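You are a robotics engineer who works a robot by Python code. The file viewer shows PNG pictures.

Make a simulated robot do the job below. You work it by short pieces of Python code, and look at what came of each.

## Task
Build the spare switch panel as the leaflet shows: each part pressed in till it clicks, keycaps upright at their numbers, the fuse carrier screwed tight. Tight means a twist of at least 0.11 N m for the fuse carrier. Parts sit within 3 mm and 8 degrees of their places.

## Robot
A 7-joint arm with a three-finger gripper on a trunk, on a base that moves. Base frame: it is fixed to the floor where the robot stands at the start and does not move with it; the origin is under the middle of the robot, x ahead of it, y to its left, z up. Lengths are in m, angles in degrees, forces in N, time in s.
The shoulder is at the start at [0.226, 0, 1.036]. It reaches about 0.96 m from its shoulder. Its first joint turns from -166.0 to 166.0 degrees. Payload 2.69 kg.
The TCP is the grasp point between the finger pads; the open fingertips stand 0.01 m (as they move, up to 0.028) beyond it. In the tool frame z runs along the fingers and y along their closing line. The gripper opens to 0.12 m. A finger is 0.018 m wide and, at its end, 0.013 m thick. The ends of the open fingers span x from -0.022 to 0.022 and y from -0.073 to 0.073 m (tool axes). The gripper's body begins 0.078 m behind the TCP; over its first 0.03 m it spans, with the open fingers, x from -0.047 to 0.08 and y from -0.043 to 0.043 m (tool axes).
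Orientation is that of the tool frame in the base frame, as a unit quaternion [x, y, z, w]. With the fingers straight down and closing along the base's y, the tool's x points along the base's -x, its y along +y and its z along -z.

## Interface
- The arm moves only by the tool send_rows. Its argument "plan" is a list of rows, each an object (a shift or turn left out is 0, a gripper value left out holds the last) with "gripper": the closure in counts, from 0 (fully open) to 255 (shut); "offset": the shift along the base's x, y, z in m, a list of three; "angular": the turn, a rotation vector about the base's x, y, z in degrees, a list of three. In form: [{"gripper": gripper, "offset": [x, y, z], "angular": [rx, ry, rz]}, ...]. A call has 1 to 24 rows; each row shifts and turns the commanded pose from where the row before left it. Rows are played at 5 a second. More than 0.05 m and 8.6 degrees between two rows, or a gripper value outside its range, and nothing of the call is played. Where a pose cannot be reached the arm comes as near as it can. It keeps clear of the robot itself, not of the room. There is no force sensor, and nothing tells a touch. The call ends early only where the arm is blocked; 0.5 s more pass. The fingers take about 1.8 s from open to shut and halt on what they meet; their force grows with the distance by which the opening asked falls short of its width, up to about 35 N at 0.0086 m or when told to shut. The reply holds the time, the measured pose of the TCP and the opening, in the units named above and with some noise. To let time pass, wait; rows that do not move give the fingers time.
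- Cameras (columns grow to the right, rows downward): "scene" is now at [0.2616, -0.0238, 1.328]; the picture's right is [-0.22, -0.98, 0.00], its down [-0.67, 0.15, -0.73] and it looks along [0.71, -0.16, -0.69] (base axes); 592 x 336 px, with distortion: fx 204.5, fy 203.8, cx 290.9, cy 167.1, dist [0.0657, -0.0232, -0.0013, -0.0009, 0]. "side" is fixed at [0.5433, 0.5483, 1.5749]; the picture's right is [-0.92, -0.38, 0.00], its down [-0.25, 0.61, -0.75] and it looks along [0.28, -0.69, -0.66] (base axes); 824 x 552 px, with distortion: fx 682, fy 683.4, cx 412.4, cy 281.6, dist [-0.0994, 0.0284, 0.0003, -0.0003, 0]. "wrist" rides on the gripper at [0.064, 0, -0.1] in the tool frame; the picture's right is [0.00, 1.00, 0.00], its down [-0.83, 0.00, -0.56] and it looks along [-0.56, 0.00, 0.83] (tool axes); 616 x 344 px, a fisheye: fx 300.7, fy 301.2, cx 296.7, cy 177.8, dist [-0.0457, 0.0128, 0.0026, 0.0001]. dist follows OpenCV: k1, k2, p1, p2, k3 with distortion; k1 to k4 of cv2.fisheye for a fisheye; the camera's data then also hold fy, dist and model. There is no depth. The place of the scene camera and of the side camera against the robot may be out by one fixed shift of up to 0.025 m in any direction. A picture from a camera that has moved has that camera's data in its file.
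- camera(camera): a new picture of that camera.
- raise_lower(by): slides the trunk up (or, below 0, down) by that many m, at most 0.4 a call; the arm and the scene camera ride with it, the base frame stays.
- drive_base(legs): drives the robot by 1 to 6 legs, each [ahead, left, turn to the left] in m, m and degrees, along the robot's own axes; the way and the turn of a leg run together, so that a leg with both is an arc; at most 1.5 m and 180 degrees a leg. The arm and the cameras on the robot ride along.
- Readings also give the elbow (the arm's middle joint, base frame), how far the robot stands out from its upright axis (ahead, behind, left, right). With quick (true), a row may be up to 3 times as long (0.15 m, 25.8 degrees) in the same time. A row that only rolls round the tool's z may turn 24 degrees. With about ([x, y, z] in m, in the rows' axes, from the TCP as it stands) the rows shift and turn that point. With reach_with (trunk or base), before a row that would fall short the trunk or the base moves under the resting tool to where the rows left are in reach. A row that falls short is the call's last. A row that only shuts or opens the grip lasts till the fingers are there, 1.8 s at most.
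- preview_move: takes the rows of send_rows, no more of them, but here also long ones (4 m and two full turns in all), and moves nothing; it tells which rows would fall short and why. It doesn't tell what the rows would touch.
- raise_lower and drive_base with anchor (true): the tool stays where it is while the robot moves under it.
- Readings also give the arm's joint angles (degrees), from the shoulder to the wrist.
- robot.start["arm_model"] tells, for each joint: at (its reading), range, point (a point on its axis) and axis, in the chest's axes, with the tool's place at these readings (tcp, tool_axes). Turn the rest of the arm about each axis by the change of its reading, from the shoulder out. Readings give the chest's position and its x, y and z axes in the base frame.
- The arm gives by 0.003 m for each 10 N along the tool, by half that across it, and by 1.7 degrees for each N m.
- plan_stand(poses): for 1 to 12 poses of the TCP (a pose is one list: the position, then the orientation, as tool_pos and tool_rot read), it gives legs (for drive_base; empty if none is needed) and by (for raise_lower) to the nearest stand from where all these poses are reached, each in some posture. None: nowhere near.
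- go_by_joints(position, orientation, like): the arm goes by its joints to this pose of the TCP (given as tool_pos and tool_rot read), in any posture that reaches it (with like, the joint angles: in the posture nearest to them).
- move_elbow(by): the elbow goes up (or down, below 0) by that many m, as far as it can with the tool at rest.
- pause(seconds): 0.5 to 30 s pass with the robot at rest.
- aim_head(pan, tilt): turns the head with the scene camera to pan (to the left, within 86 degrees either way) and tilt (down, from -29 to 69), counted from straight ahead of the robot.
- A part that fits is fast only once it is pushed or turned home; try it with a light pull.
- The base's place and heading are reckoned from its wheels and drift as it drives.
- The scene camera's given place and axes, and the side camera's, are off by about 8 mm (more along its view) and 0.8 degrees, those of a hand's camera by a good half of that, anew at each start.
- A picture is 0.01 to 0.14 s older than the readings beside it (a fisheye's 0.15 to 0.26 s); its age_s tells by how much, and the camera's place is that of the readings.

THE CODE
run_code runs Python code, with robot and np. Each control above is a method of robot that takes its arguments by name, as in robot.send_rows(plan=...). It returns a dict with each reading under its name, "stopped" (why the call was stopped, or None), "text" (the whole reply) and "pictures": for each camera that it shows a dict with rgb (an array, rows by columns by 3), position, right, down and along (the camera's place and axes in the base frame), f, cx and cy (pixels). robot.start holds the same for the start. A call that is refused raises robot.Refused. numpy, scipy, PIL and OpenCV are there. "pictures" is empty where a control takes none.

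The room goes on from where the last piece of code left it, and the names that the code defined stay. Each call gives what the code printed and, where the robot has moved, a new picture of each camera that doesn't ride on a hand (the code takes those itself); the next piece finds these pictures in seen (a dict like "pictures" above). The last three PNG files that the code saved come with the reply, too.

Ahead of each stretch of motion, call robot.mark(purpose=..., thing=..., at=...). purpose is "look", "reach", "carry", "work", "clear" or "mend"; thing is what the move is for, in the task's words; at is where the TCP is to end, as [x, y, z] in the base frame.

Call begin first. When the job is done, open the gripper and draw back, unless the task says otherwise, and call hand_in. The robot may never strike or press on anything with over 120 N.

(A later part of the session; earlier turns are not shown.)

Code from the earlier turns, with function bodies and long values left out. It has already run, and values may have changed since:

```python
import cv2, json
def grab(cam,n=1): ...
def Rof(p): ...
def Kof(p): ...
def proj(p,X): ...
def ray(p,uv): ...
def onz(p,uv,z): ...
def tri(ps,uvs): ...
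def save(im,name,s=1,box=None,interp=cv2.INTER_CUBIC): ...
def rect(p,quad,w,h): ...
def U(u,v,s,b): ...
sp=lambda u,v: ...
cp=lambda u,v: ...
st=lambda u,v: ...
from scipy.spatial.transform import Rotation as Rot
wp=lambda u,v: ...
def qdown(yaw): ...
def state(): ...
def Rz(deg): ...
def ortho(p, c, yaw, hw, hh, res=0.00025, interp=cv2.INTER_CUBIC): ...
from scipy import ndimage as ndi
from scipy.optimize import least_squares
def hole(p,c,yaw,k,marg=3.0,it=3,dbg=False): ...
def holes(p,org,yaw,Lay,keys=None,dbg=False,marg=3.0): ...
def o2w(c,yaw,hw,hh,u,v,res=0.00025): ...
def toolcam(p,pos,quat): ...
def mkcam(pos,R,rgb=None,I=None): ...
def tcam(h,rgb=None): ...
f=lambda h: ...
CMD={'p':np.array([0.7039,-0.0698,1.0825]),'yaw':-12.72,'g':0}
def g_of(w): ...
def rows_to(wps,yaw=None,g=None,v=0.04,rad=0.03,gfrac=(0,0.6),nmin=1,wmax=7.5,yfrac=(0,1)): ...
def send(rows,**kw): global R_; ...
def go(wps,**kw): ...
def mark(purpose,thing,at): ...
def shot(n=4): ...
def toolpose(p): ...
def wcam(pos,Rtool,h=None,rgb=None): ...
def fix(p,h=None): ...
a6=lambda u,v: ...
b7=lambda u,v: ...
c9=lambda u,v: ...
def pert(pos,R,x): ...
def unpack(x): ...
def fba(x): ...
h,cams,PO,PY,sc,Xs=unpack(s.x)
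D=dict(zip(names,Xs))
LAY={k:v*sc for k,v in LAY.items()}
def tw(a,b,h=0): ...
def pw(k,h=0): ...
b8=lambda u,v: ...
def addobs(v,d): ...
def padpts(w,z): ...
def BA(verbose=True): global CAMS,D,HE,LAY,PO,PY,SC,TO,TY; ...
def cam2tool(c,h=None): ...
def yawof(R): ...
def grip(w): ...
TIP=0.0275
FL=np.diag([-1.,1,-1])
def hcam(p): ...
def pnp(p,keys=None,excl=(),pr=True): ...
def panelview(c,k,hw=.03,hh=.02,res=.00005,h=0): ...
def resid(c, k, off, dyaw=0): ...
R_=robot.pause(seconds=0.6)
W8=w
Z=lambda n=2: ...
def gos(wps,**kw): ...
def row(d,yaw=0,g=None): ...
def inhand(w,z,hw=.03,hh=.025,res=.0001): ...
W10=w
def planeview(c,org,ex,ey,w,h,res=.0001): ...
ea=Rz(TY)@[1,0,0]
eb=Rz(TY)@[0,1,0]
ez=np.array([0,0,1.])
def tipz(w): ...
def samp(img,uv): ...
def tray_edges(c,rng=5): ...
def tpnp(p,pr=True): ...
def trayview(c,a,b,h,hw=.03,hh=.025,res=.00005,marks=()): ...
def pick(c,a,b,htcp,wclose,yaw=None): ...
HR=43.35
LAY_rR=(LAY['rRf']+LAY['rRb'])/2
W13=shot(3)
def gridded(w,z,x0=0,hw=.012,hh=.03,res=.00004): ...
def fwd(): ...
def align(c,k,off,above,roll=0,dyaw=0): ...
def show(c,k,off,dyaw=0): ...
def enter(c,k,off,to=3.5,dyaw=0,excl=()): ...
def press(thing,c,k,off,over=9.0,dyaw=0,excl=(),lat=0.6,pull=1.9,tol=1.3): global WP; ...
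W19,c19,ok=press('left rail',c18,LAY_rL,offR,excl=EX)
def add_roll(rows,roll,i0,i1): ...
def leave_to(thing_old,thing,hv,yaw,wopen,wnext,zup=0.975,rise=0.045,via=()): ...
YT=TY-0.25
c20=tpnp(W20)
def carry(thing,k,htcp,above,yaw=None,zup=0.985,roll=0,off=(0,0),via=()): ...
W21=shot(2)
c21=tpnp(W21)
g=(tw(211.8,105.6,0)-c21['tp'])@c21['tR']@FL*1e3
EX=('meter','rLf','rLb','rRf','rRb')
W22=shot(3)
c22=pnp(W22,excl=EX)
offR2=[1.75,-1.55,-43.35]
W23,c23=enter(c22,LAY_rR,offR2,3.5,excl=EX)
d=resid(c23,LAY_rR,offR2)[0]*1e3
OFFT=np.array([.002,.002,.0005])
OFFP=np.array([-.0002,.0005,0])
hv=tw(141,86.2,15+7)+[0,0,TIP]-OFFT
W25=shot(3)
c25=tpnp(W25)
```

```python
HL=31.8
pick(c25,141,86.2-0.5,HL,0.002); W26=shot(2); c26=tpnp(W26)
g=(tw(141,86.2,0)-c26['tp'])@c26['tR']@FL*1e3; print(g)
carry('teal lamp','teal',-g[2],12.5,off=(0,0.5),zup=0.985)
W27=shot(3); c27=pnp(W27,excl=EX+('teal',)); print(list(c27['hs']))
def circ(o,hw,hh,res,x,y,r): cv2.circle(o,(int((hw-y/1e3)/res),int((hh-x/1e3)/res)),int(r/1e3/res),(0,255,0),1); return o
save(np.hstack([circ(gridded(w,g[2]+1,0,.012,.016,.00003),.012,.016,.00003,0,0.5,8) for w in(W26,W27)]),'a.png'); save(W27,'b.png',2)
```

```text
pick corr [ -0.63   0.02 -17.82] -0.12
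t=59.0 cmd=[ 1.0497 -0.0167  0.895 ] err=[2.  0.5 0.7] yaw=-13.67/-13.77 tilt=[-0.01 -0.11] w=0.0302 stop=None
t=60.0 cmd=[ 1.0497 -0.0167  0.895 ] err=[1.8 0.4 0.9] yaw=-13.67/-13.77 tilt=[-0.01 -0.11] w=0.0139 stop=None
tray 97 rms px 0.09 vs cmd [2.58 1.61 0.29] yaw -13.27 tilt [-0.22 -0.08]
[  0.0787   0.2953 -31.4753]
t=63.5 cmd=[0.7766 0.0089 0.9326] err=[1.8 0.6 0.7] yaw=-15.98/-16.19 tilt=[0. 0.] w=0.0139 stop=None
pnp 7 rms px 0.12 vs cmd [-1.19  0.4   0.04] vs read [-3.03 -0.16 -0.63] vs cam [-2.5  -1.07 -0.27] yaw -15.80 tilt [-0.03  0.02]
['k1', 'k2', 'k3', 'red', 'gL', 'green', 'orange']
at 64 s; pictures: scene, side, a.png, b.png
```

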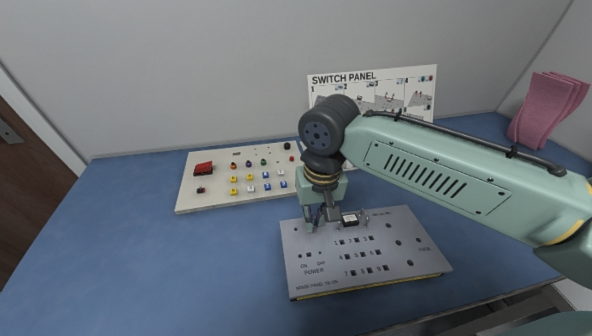

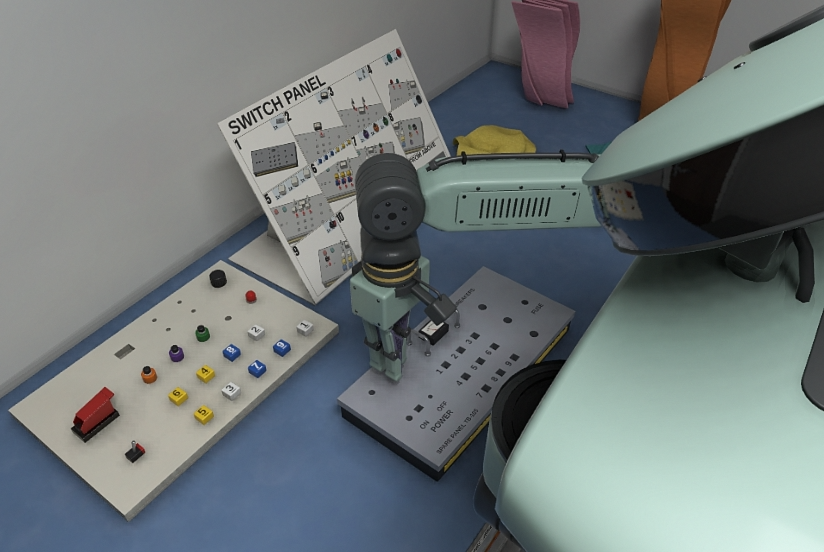

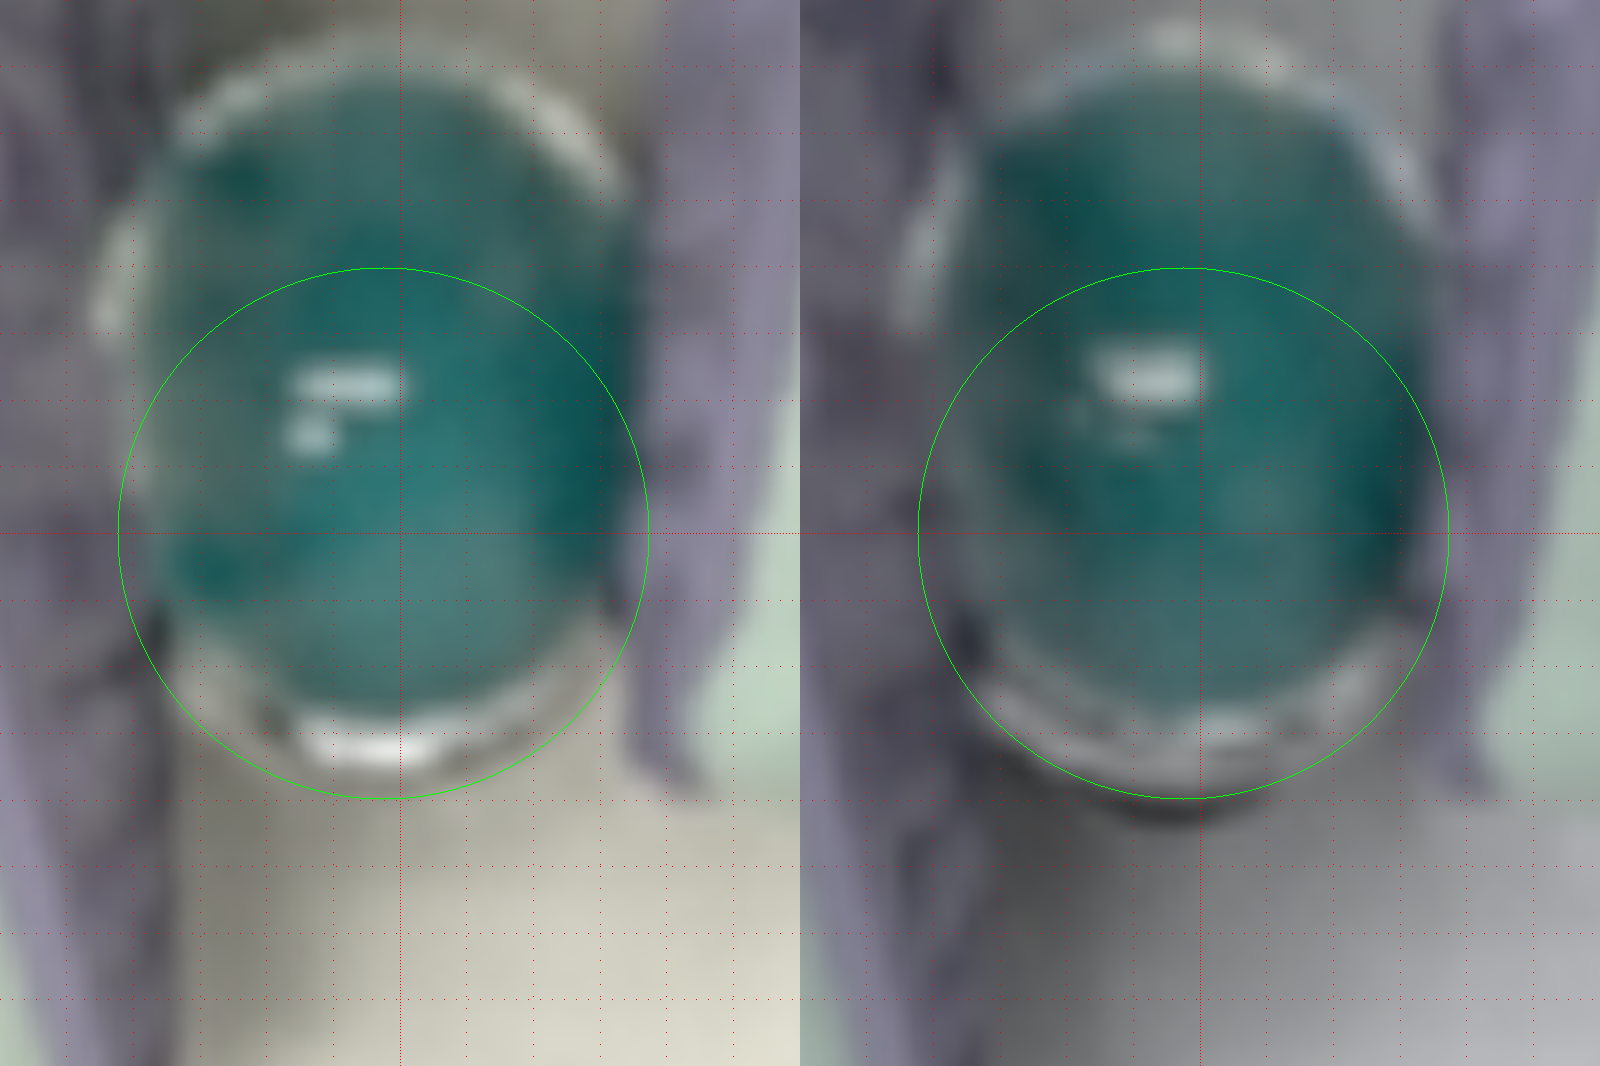

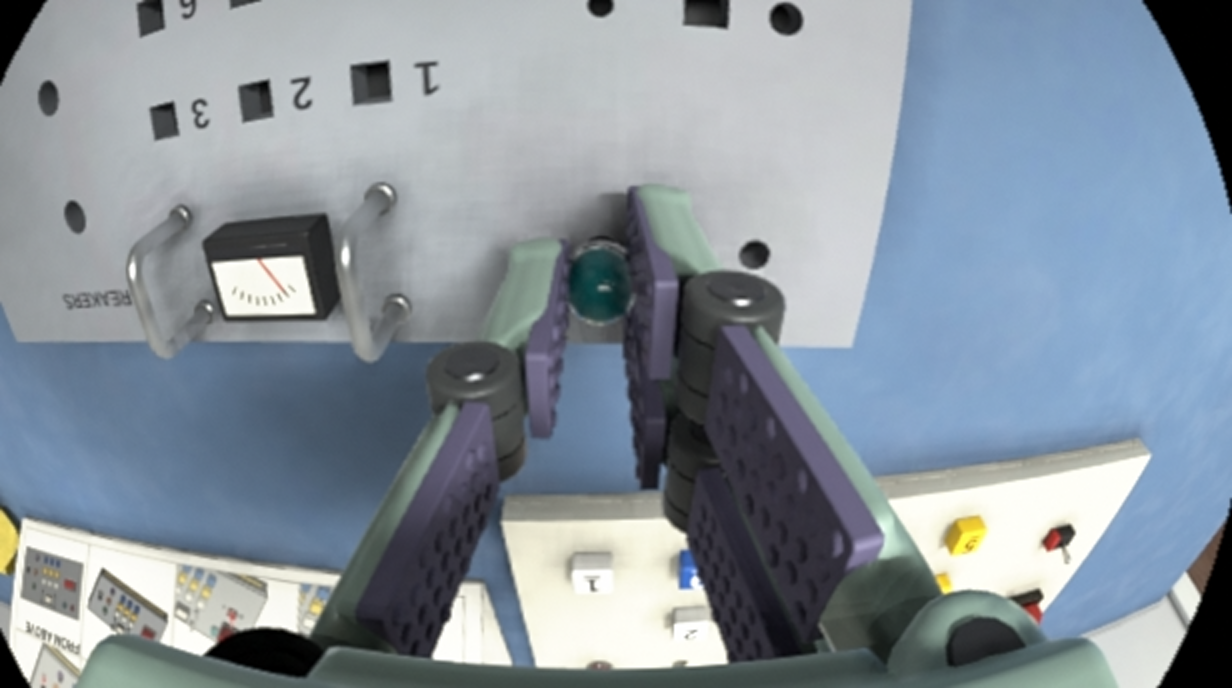

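```python
def seat(thing,c,k,off,excl,dyaw=0,over=9.0,pull=1.7,to=3.5):
    show(c,k,off,dyaw)
    w,c=enter(c,k,off,to,dyaw,excl); d=resid(c,k,off,dyaw)[0]*1e3
    if d[2]<-(to+1.9): print('NOT IN'); return w,c,False
    w,c,ok=press(thing,c,k,off,over=over,dyaw=dyaw,excl=excl,pull=pull); print('holds' if ok else 'LOOSE?'); return w,c,ok
offL=[0.1,0.4,-31.5]; EX+=('teal',)
W28,c28,ok=seat('teal lamp',c27,'teal',offL,EX)
save(np.hstack([gridded(w,-30.5,0,.012,.016,.00004) for w in(W27,W28)]),'a.png')
```

```text
to go (fwd,left,up) mm [  0.84   0.46 -12.52] yaw -0.39
t=64.8 cmd=[0.7775 0.0091 0.9236] err=[-0.4  1.   1.1] yaw=-16.44/-16.58 tilt=[-0.03 -0.23] w=0.0139 stop=None
pnp 5 rms px 0.11 vs cmd [-1.7   0.5   0.33] vs read [-1.3  -0.46 -0.76] vs cam [-2.2  -1.41 -0.14] yaw -16.30 tilt [-0.03 -0.1 ]
  to go (fwd,left,up) mm [ 0.5   0.12 -3.79] yaw 0.11
t=66.1 cmd=[0.7778 0.0091 0.9112] err=[-0.8 -0.4 11.2] yaw=-16.44/-16.58 tilt=[-0.03 -0.23] w=0.0139 stop=None
pnp 6 rms px 0.10 vs cmd [-2.48  0.89  9.99] vs read [-1.67  1.32 -1.26] vs cam [-0.56 -0.24 -0.71] yaw -16.28 tilt [-0.11 -0.07]
  to go (fwd,left,up) mm [ 1.1  -0.12 -0.99] yaw 0.09
t=67.1 cmd=[0.7778 0.0091 0.9228] err=[-0.6  1.2  0.7] yaw=-16.55/-16.58 tilt=[-0.37 -0.18] w=0.0139 stop=None
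pnp 6 rms px 0.13 vs cmd [-1.72  1.14 -0.24] vs read [-1.12 -0.03 -0.9 ] vs cam [-1.33 -1.5  -1.33] yaw -16.29 tilt [-0.3  -0.01]
  to go (fwd,left,up) mm [ 0.55 -0.57 -2.45] yaw 0.10
  moved in pull [0.55 0.45 1.46]
LOOSE?
at 67 s; pictures: scene, side, a.png
```

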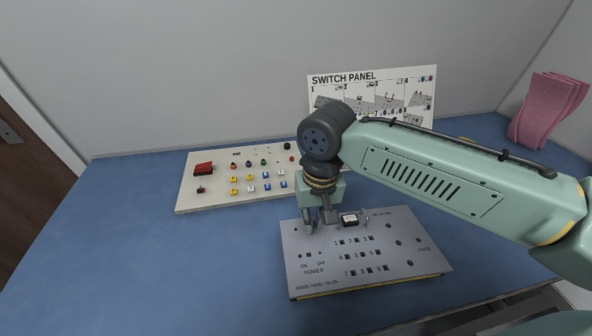

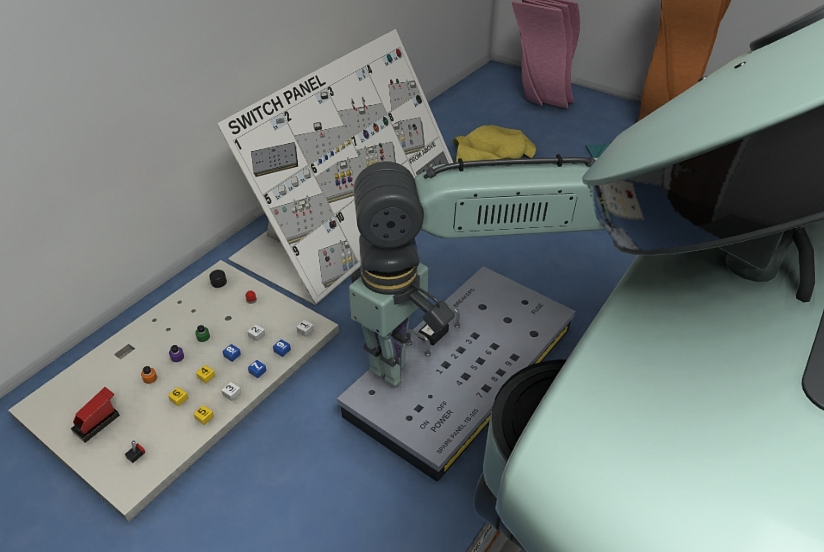

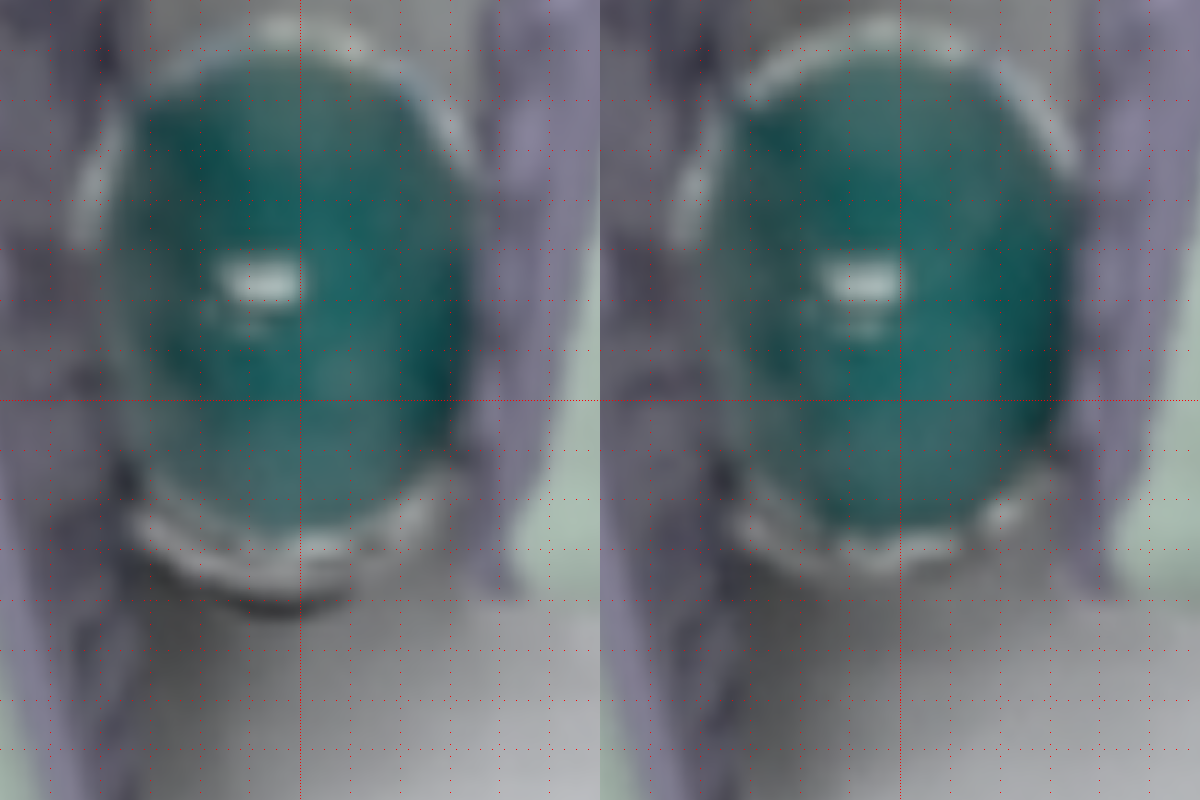

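```python
PB=dict(a1=72.5,a0=-88.5,b1=165.5,b0=-166.5)
def panel_edges(c,rng=4,tag=False):
    E=[((PB['a1'],b),(1,0),'a1') for b in np.arange(-162,163,5)]+[((PB['a0'],b),(-1,0),'a0') for b in np.arange(-162,163,5)]+[((a,PB['b0']),(0,-1),'b0') for a in np.arange(-84,70,4)]+[((a,PB['b1']),(0,1),'b1') for a in np.arange(-84,70,4)]
    X=np.array([pw(np.array(e[0])) for e in E]); N=np.array([Rz(PY)@[*e[1],0] for e in E]); T=np.cross(N,[0,0,1])
    u=proj(c,X); t=proj(c,X+T*1e-4)-u; t/=np.linalg.norm(t,axis=1,keepdims=True); n=np.c_[-t[:,1],t[:,0]]; n*=np.sign(((proj(c,X+N*1e-4)-u)*n).sum(1))[:,None]
    s=np.arange(-rng-2,rng+2.01,.1); im=c['rgb'].astype(np.float32); pr=samp(im,u[:,None]+s[None,:,None]*n[:,None]); out=[]
    for i in range(len(E)):
        if not(8<u[i,0]<608 and 7<u[i,1]<336) or np.hypot(u[i,0]-296.7,u[i,1]-177.8)>312: continue
        if ((c['position']-X[i])@N[i])>0: continue
        g=-np.gradient(ndi.gaussian_filter1d(pr[i,:,0],4)); j=20+np.argmax(g[20:-20]); a,b=pr[i,j-20],pr[i,j+20]
        if a[0]>95 and abs(a[0]-a[2])<0.12*a[0] and abs(a[0]-a[1])<0.07*a[0] and b[2]>b[0]*1.3 and b[1]>b[0]*1.1 and a[0]-b[0]>30:
            w=np.clip(g[j-12:j+13],0,None); out.append((X[i],n[i],u[i]+n[i]*(w@s[j-12:j+13])/w.sum(),E[i][2]))
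    return [np.array(x) for x in zip(*out)]
acc={}
for w,ex in((W8,('meter',)),(W10,('meter',)),(W13,('meter',)),(W19,EX[:3]),(W22,EX[:5])):
    c=pnp(w,excl=ex,pr=False); X,n,u,t=panel_edges(c,6); L=(onz(c,u,PO[2])-PO)@Rz(PY)*1e3
    for k in set(t):
        m=t==k; ax=0 if k[0]=='a' else 1; pf=np.polyfit(L[m,1-ax],L[m,ax],1); print(k,m.sum(),np.round(np.median(L[m,ax]),2),np.round(np.degrees(pf[0]),2),end=' | '); acc.setdefault(k,[]).append(np.median(L[m,ax]))
    print()
for k in acc: PB[k]=float(np.median(acc[k]))
print(PB)
def pnp(p,keys=None,excl=(),pr=True):
    tp=toolpose(p); tp=(0.5*(tp[0]+p['read'])+[-.001,-.0005,-.0005],tp[1]); c=wcam(*tp,None,p['rgb']); ks=[k for k in (keys or LAY) if k not in excl]
    for it in range(3):
        hs=holes(c,PO,PY,LAY,ks,marg=3.5 if it==0 else 2.2); ed=panel_edges(c,6 if it==0 else 2.5)
        for rep in range(4):
            X=np.array([pw(k) for k in hs]).reshape(-1,3); uv=np.array(list(hs.values())).reshape(-1,2)
            def f(x):
                cc=wcam(*pert(*tp,x)); return np.r_[((proj(cc,X)-uv)/.2).ravel(),((proj(cc,ed[0])-ed[2])*ed[1]).sum(1)/.5 if len(ed) else [],x[:3]/.002,x[3:]/np.radians(.2)]
            s=least_squares(f,np.zeros(6),x_scale=1e-3,loss='soft_l1'); e=np.linalg.norm(s.fun[:2*len(hs)].reshape(-1,2),axis=1)*.2
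            if len(hs)<3 or e.max()<0.8: break
            hs.pop(list(hs)[int(np.argmax(e))])
        pos,R=pert(*tp,s.x); c=wcam(pos,R,None,p['rgb'])
    c['tp']=pos;c['tR']=R;c['hs']=hs
    if pr: print('pnp',len(hs),'+',len(ed[0]) if len(ed) else 0,'rms px %.2f %.2f'%(np.sqrt(np.mean(e**2)) if len(e) else 0,np.median(abs(s.fun[2*len(hs):-6]))*.74),'vs cmd',np.round((pos-p['cmd']['p'])*1e3,2),'vs read',np.round((pos-p['read'])*1e3,1),'yaw %.2f'%yawof(R),'tilt',np.round(np.degrees(R[:2,2]),2))
    return c
for w in(W27,WP,W28):
    c=pnp(w,excl=EX); show(c,'teal',offL)
save(np.hstack([gridded(w,-30.5,0,.012,.016,.00004) for w in(W27,WP,W28)]),'a.png')
save(panelview(pnp(W27,excl=EX),'teal',.05,.025,.00006),'b.png')
```

```text
b0 26 -165.17 -0.27 | b1 26 165.92 0.1 | a1 38 74.35 0.09 | 
b0 24 -165.22 -0.34 | b1 24 165.93 0.19 | a1 42 74.44 0.09 | 
b0 24 -165.25 -0.29 | b1 26 165.88 0.14 | a1 50 74.45 0.08 | 
b0 12 -165.49 -0.31 | b1 26 165.88 0.18 | a1 49 74.47 0.06 | 
b0 27 -165.31 -0.3 | b1 26 165.82 0.27 | a1 44 74.44 0.05 | 
{'a1': 74.44076843500945, 'a0': -88.5, 'b1': 165.87736414262258, 'b0': -165.24610936983154}
pnp 7 + 59 rms px 0.16 0.12 vs cmd [-1.14  0.45 -0.06] vs read [-3.  -0.1 -0.7] yaw -15.79 tilt [-0.12  0.01]
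  to go (fwd,left,up) mm [  0.86   0.42 -12.42] yaw -0.41
pnp 6 + 56 rms px 0.12 0.13 vs cmd [-2.45  0.83  9.74] vs read [-1.7  1.3 -1.5] yaw -16.29 tilt [-0.13 -0.14]
  to go (fwd,left,up) mm [ 1.06 -0.03 -0.74] yaw 0.10
pnp 5 + 57 rms px 0.13 0.15 vs cmd [-1.72  1.14 -0.3 ] vs read [-1.1 -0.  -1. ] yaw -16.27 tilt [-0.32 -0.  ]
  to go (fwd,left,up) mm [ 0.56 -0.58 -2.39] yaw 0.08
pnp 7 + 59 rms px 0.16 0.12 vs cmd [-1.14  0.45 -0.06] vs read [-3.  -0.1 -0.7] yaw -15.79 tilt [-0.12  0.01]
at 67 s; pictures: a.png, b.png
```

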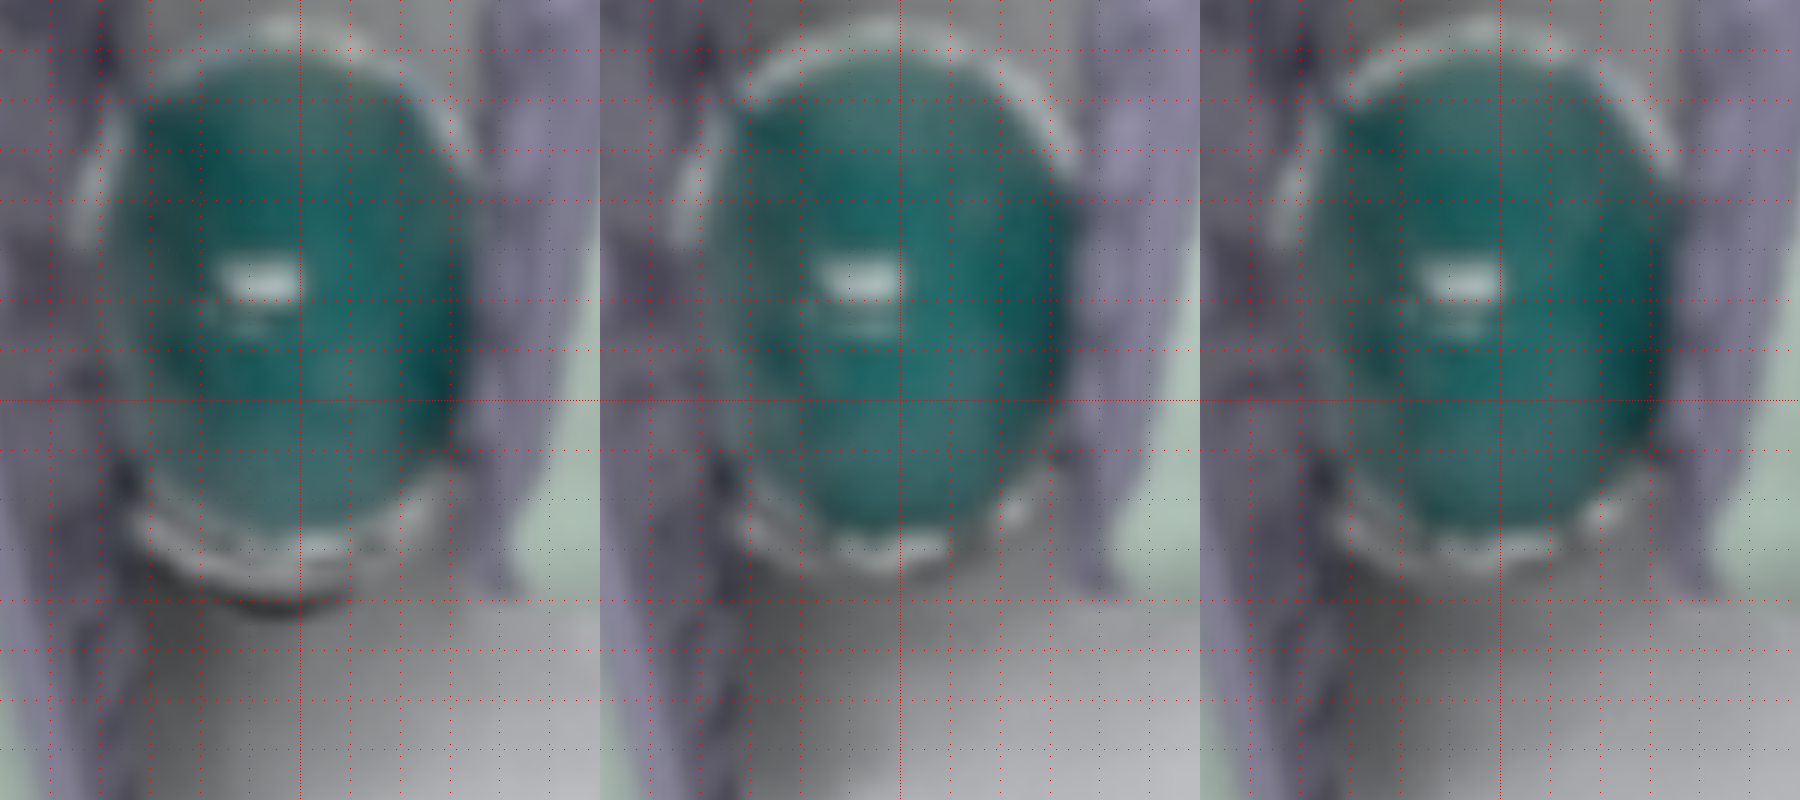

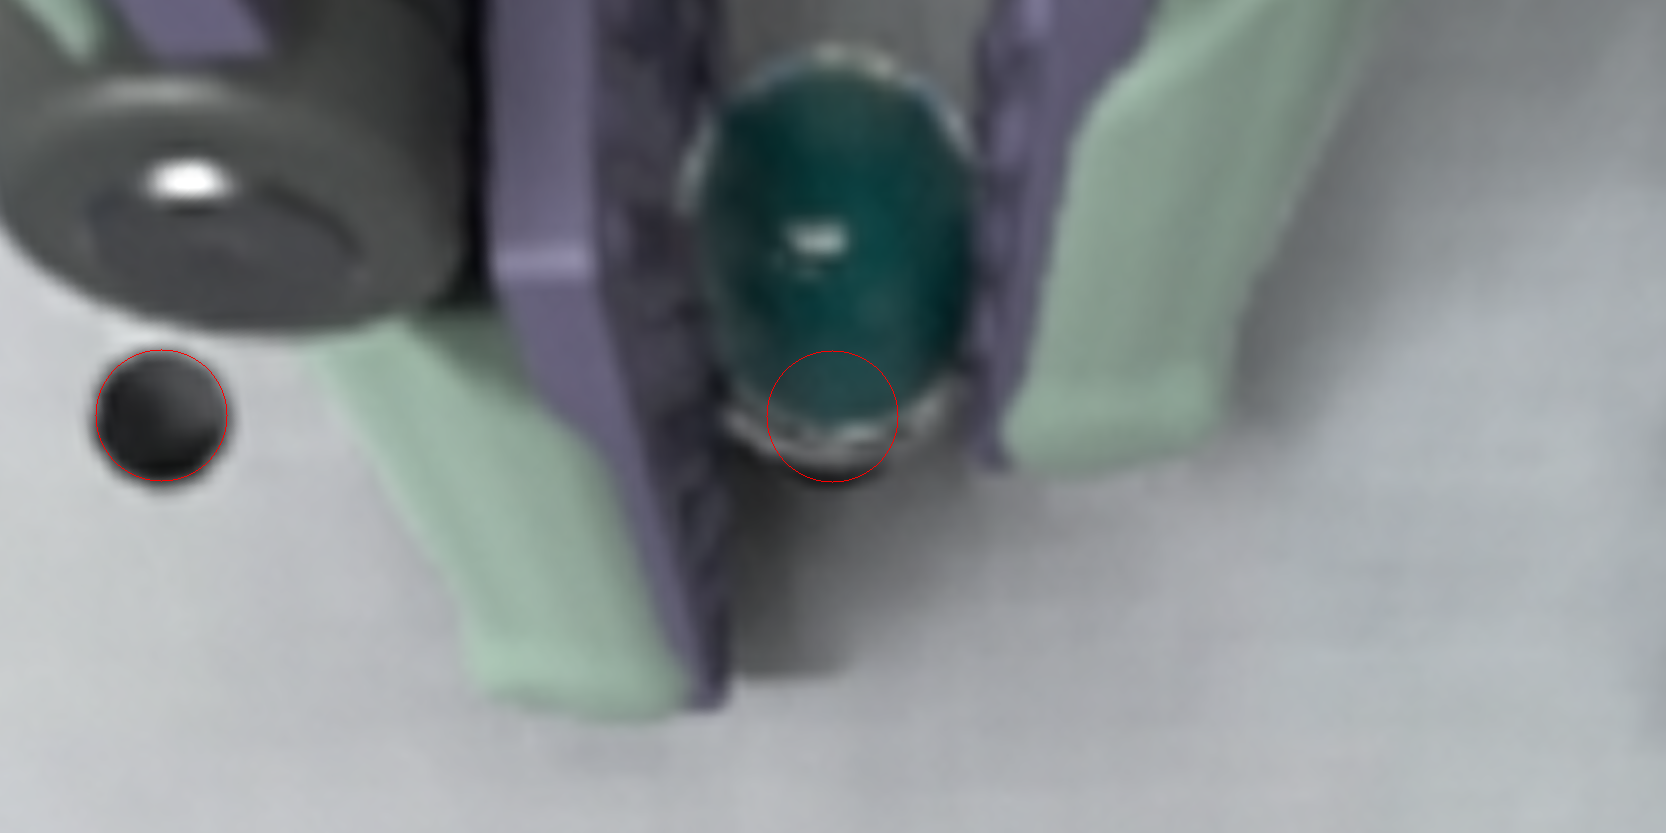

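```python
LAY['teal']=np.array([46.28,90.4]); LAY['red']=np.array([46.28,130.6])
def redo(thing,w,k,off,excl,dyaw=0,to=2.5,up=10.5):
    c=pnp(w,excl=excl,pr=False); d,dy=resid(c,k,off,dyaw); mark('work',thing,c['tp']+d); u=up/1e3+d[2]; dn=(to-up)/1e3
    send([row([0,0,u*.55]),row([d[0],d[1],u*.45],dy),row([0,0,0]),row([0,0,dn*.35]),row([0,0,dn*.4]),row([0,0,dn*.25])]+Z())
    w=shot(2); c=pnp(w,excl=excl); show(c,k,off,dyaw); return w,c
W29,c29=redo('teal lamp',W28,'teal',offL,EX)
```

```text
t=68.8 cmd=[0.7781 0.0086 0.923 ] err=[-0.9  0.6  1.6] yaw=-16.55/-16.50 tilt=[-0.47 -0.05] w=0.0139 stop=None
pnp 5 + 56 rms px 0.10 0.13 vs cmd [-1.73  1.07  0.84] vs read [-0.9  0.4 -0.8] yaw -16.28 tilt [-0.41  0.06]
  to go (fwd,left,up) mm [ 0.05  0.06 -3.64] yaw 0.08
at 69 s; pictures: scene, side
```

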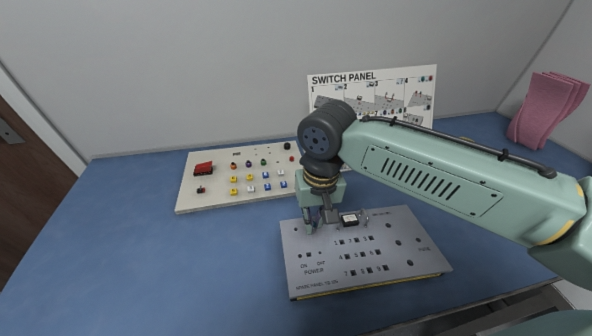

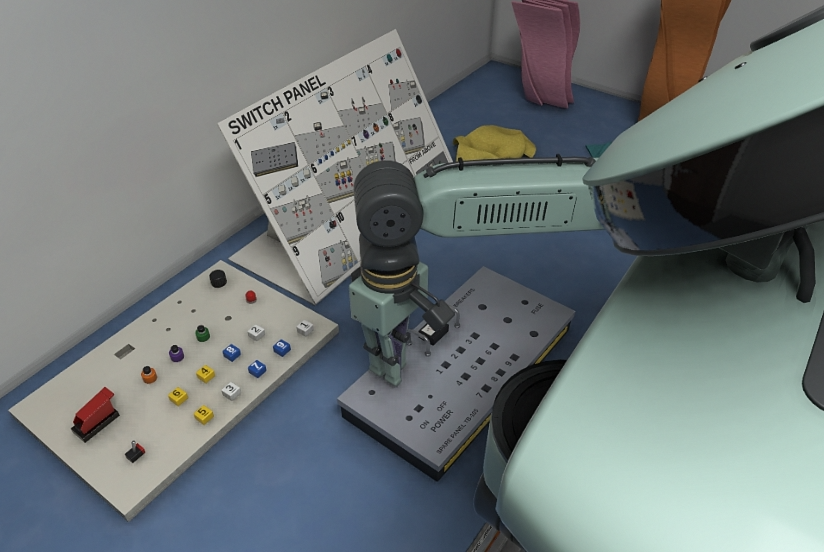

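```python
W30,c30,ok=press('teal lamp',c29,'teal',offL,excl=EX,pull=1.7); print(ok)
```

```text
t=70.1 cmd=[0.7781 0.0086 0.9112] err=[-1.1  0.9 10.2] yaw=-16.55/-16.50 tilt=[-0.37 -0.18] w=0.0139 stop=None
pnp 6 + 57 rms px 0.11 0.13 vs cmd [-2.64  1.3   9.73] vs read [-1.5  0.4 -0.5] yaw -16.26 tilt [-0.31 -0.08]
  to go (fwd,left,up) mm [ 0.88  0.12 -0.73] yaw 0.07
t=71.0 cmd=[0.7781 0.0086 0.9226] err=[-0.3  0.3  1.7] yaw=-16.55/-16.50 tilt=[-0.49 -0.16] w=0.0139 stop=None
pnp 5 + 57 rms px 0.08 0.13 vs cmd [-1.7  1.3 -0.2] vs read [-1.4  1.  -1.9] yaw -16.27 tilt [-0.44  0.01]
  to go (fwd,left,up) mm [ 0.07 -0.18 -2.22] yaw 0.08
  moved in pull [0.81 0.3  1.5 ]
False
at 71 s; pictures: scene, side
```

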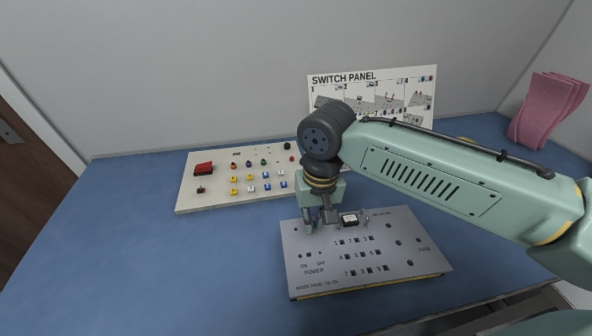

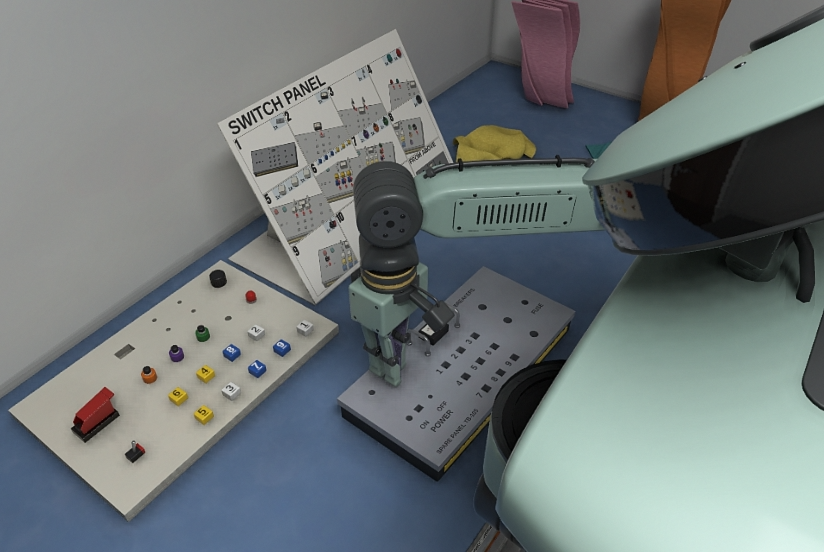

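```python
offL=[1.0,0.5,-32.2]
W31,c31=redo('teal lamp',W30,'teal',offL,EX,to=2.0,up=10)
W32,c32,ok=press('teal lamp',c31,'teal',offL,excl=EX,pull=1.0); print(ok)
```

```text
t=72.7 cmd=[0.7772 0.0086 0.9231] err=[0.6 1.2 7.6] yaw=-16.55/-16.42 tilt=[ 0.44 -0.18] w=0.0139 stop=None
pnp 6 + 59 rms px 0.11 0.13 vs cmd [-0.07  1.37  6.09] vs read [-0.6  0.1 -1.6] yaw -16.33 tilt [ 0.28 -0.14]
  to go (fwd,left,up) mm [-1.96 -0.54 -8.3 ] yaw 0.14
t=74.0 cmd=[0.776  0.0086 0.9118] err=[ 1.8  1.8 10.6] yaw=-16.44/-16.42 tilt=[ 0.06 -0.36] w=0.0139 stop=None
pnp 6 + 55 rms px 0.10 0.12 vs cmd [-0.72  1.3   9.  ] vs read [-2.5 -0.5 -1.6] yaw -16.29 tilt [ 0.05 -0.12]
  to go (fwd,left,up) mm [-0.05  0.05  0.01] yaw 0.10
t=74.9 cmd=[0.776  0.0086 0.9218] err=[1.9 1.7 0.7] yaw=-16.44/-16.42 tilt=[-0.02 -0.11] w=0.0139 stop=None
pnp 6 + 55 rms px 0.11 0.11 vs cmd [-0.59  1.24 -0.97] vs read [-2.5 -0.5 -1.6] yaw -16.24 tilt [-0.15 -0.07]
  to go (fwd,left,up) mm [-0.07  0.07 -0.02] yaw 0.05
  moved in pull [ 0.02 -0.02  0.03]
True
at 75 s; pictures: scene, side
```

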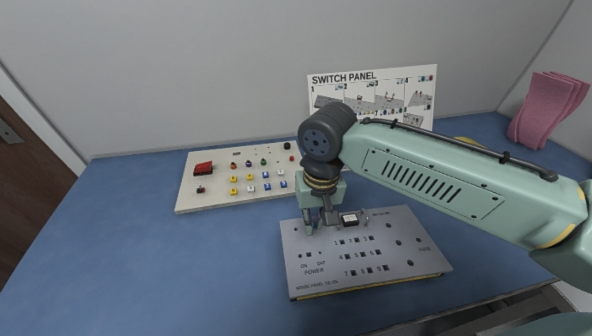

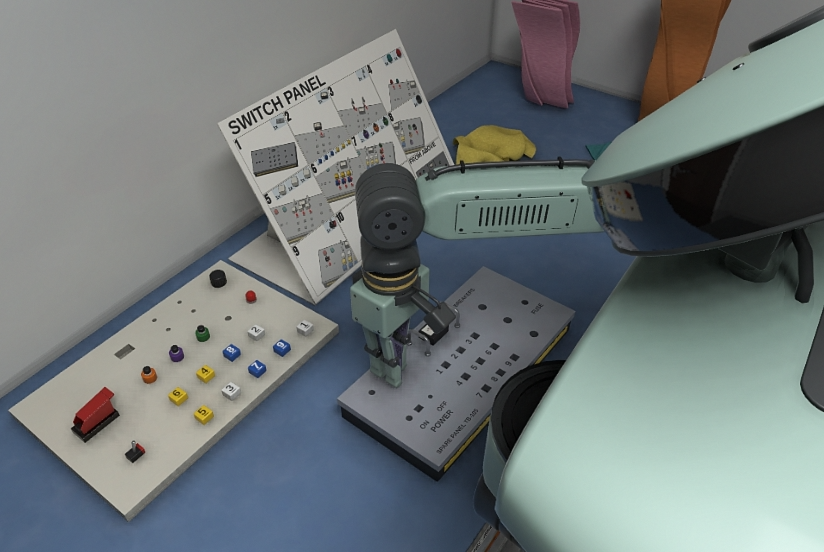

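```python
def leave_to(thing_old,thing,hv,yaw,wopen,wnext,zup=0.975,rise=0.045,via=(),relax=1.8):
    mark('clear',thing_old,CMD['p']+[0,0,rise])
    send([row([0,0,-relax/1e3]),row([0,0,0],g=g_of(wopen)),row([0,0,0]),row([0,0,0.002]),row([0,0,0.008])])
    mark('reach',thing,hv)
    p=CMD['p'].copy(); z=max(zup,p[2]+rise-0.01)
    rows=rows_to([[p[0],p[1],z],*via,[hv[0],hv[1],max(z-0.01,hv[2]+0.03)],hv],yaw=yaw,g=g_of(wnext),gfrac=(0.2,1),v=0.045,rad=0.025,yfrac=(0.15,0.85))
    if abs(CMD['roll'])>1e-6: add_roll(rows,-CMD['roll'],3,8)
    rows+=Z()
    if len(rows)>24: send(rows[:-3]); rows=rows[-3:]
    return send(rows)
OFFT=np.array([.0025,.0015,.0005])
hv=tw(141.2,37.8,17+5)+[0,0,TIP]-OFFT
leave_to('teal lamp','red lamp',hv,YT-0.1,0.026,0.026,zup=0.965)
W33=shot(3); c33=tpnp(W33)
save(np.hstack([trayview(c33,141.2,38.3,0.3,.015,.02,marks=[(0,0,8.2)]),trayview(c33,141.2,86.2,0,.015,.02,marks=[(0,0,4.7)])]),'a.png'); save(W33,'b.png',2)
```

```text
t=76.5 cmd=[0.776  0.0086 0.93  ] err=[0.3 1.4 1.4] yaw=-16.44/-16.42 tilt=[-0.02 -0.11] w=0.0256 stop=None
t=79.1 cmd=[ 1.0388 -0.0635  0.9128] err=[1.7 0.3 1.6] yaw=-13.67/-13.75 tilt=[0.01 0.11] w=0.0256 stop=None
tray 83 rms px 0.10 vs cmd [2.96 0.89 0.33] yaw -13.28 tilt [-0.06  0.11]
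at 79 s; pictures: scene, side, a.png, b.png
```

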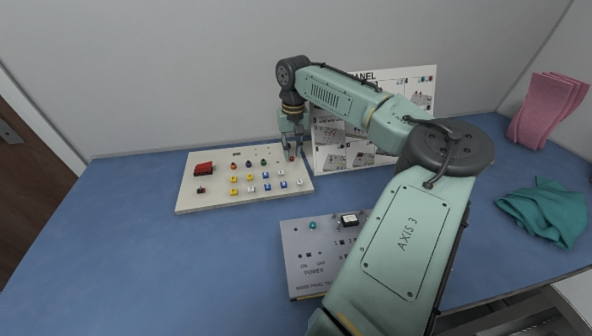

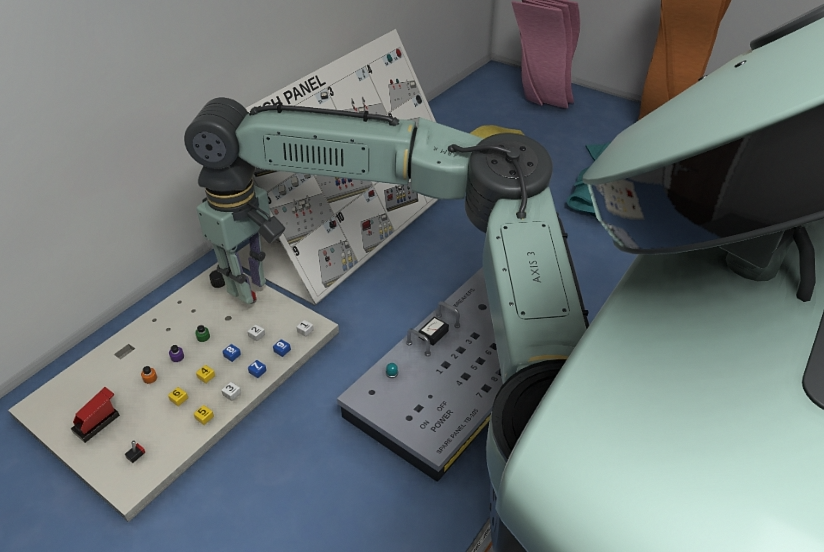

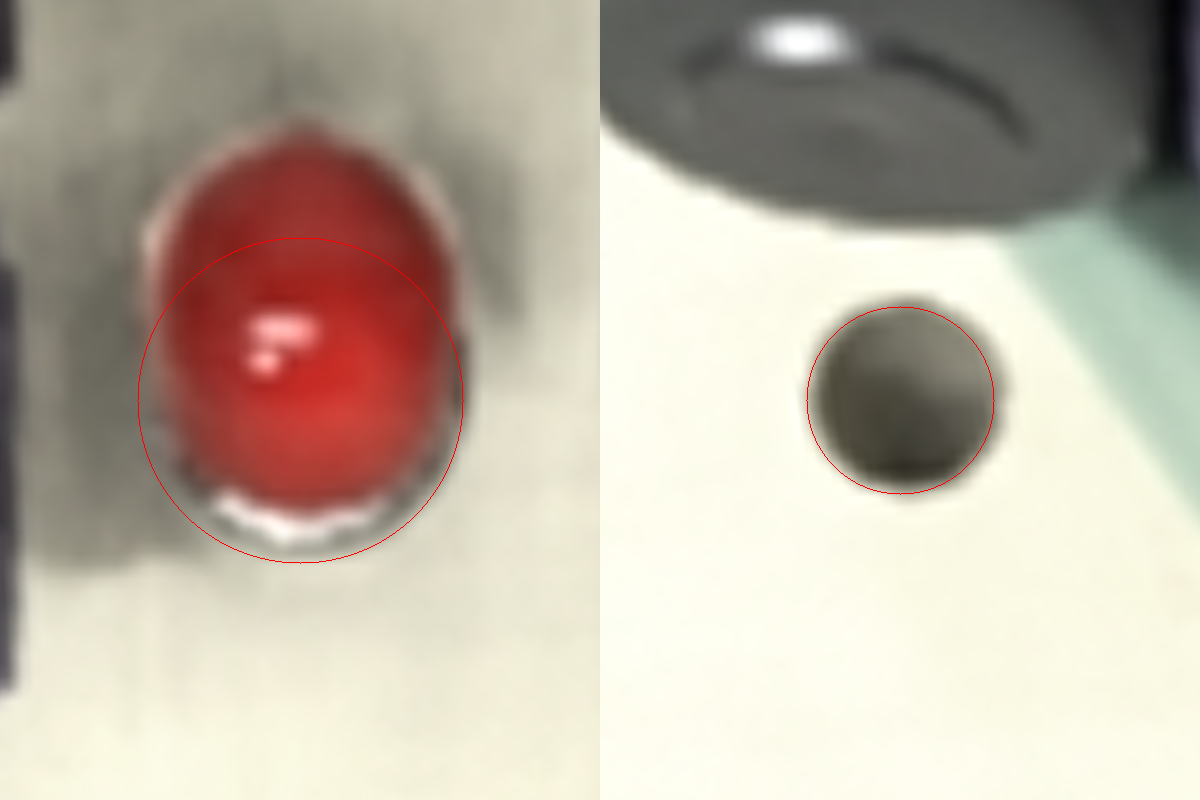

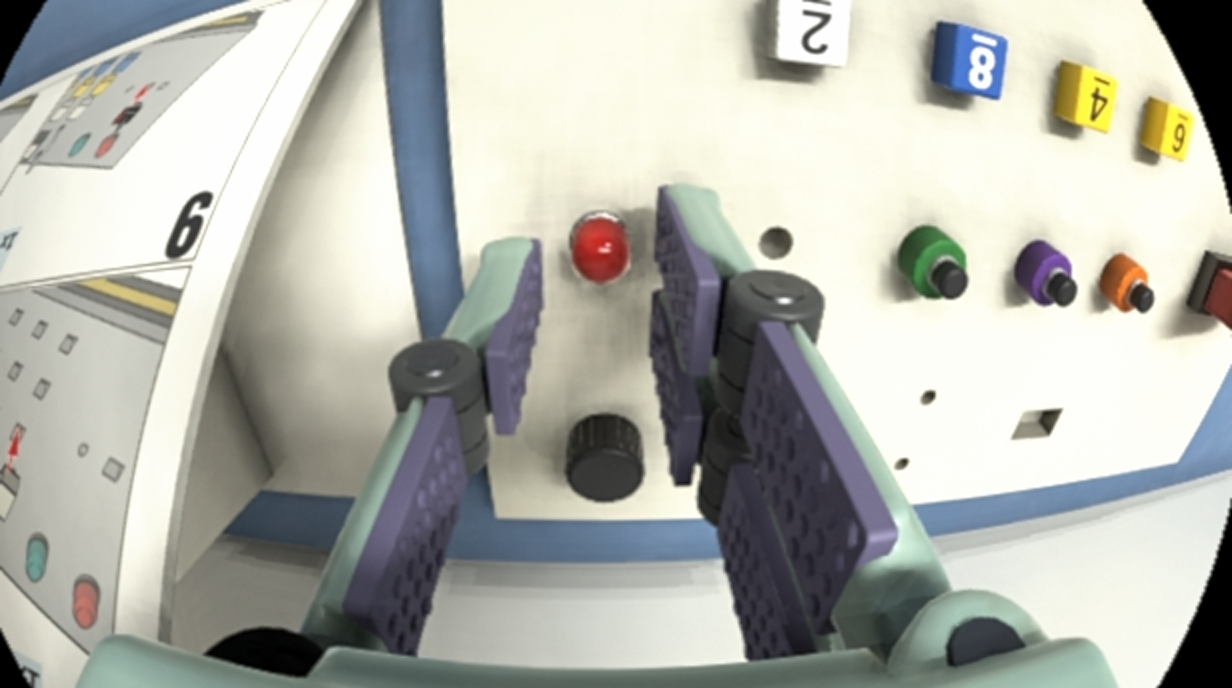

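```python
pick(c33,141.4,38.05-0.4,HL,0.002); W34=shot(2); c34=tpnp(W34)
g=(tw(141.4,38.05,0)-c34['tp'])@c34['tR']@FL*1e3; print(g)
OFFP=np.array([-.001,.001,0.0003])
carry('red lamp','red',-g[2]+.5,12,off=(g[0]+.3,0.5),zup=0.975)
EX+=('red',)
W35=shot(3); c35=pnp(W35,excl=EX); print(list(c35['hs']))
save(np.hstack([gridded(w,-31.2,0,.012,.016,.00004) for w in(W27,W34,W35)]),'a.png'); save(W35,'b.png',2)
def leaf(c,u0,u1,v0,v1,res=.0001):
    o=D['lBL']; ex=-eb; ey=(0.154*ea+0.2646*ez); ey/=np.linalg.norm(ey)
    Uu,Vv=np.meshgrid(np.arange(u0,u1,res),np.arange(v1,v0,-res)); X=o+Uu[...,None]*ex+Vv[...,None]*ey; m=proj(c,X).astype(np.float32)
    return cv2.remap(c['rgb'].astype(np.float32),m[...,0],m[...,1],cv2.INTER_CUBIC)
save(np.hstack([leaf(c,0,.12,0,.115,.00014) for c in(c33,c34)]),'c.png')
```

```text
pick corr [ -0.39   0.33 -17.53] -0.13
t=80.2 cmd=[ 1.0385 -0.0631  0.8953] err=[0.6 1.4 1.3] yaw=-13.78/-13.88 tilt=[0.13 0.1 ] w=0.0256 stop=None
t=81.2 cmd=[ 1.0385 -0.0631  0.8953] err=[0.7 1.5 1.3] yaw=-14.25/-13.88 tilt=[0.13 0.1 ] w=0.0141 stop=None
tray 79 rms px 0.12 vs cmd [1.97 1.65 0.85] yaw -13.78 tilt [0.01 0.15]
[  1.1571  -0.1774 -32.3205]
t=84.5 cmd=[0.7871 0.0476 0.9332] err=[-0.1  1.9  0.9] yaw=-16.10/-16.19 tilt=[-0.13 -0.1 ] w=0.0141 stop=None
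pnp 7 + 48 rms px 0.14 0.17 vs cmd [-1.73  1.11  0.32] vs read [-1.7 -0.8 -0.6] yaw -15.80 tilt [-0.3  0. ]
['k1', 'k2', 'k3', 'k5', 'k6', 'gR', 'green']
at 85 s; pictures: scene, side, a.png, b.png, c.png
```

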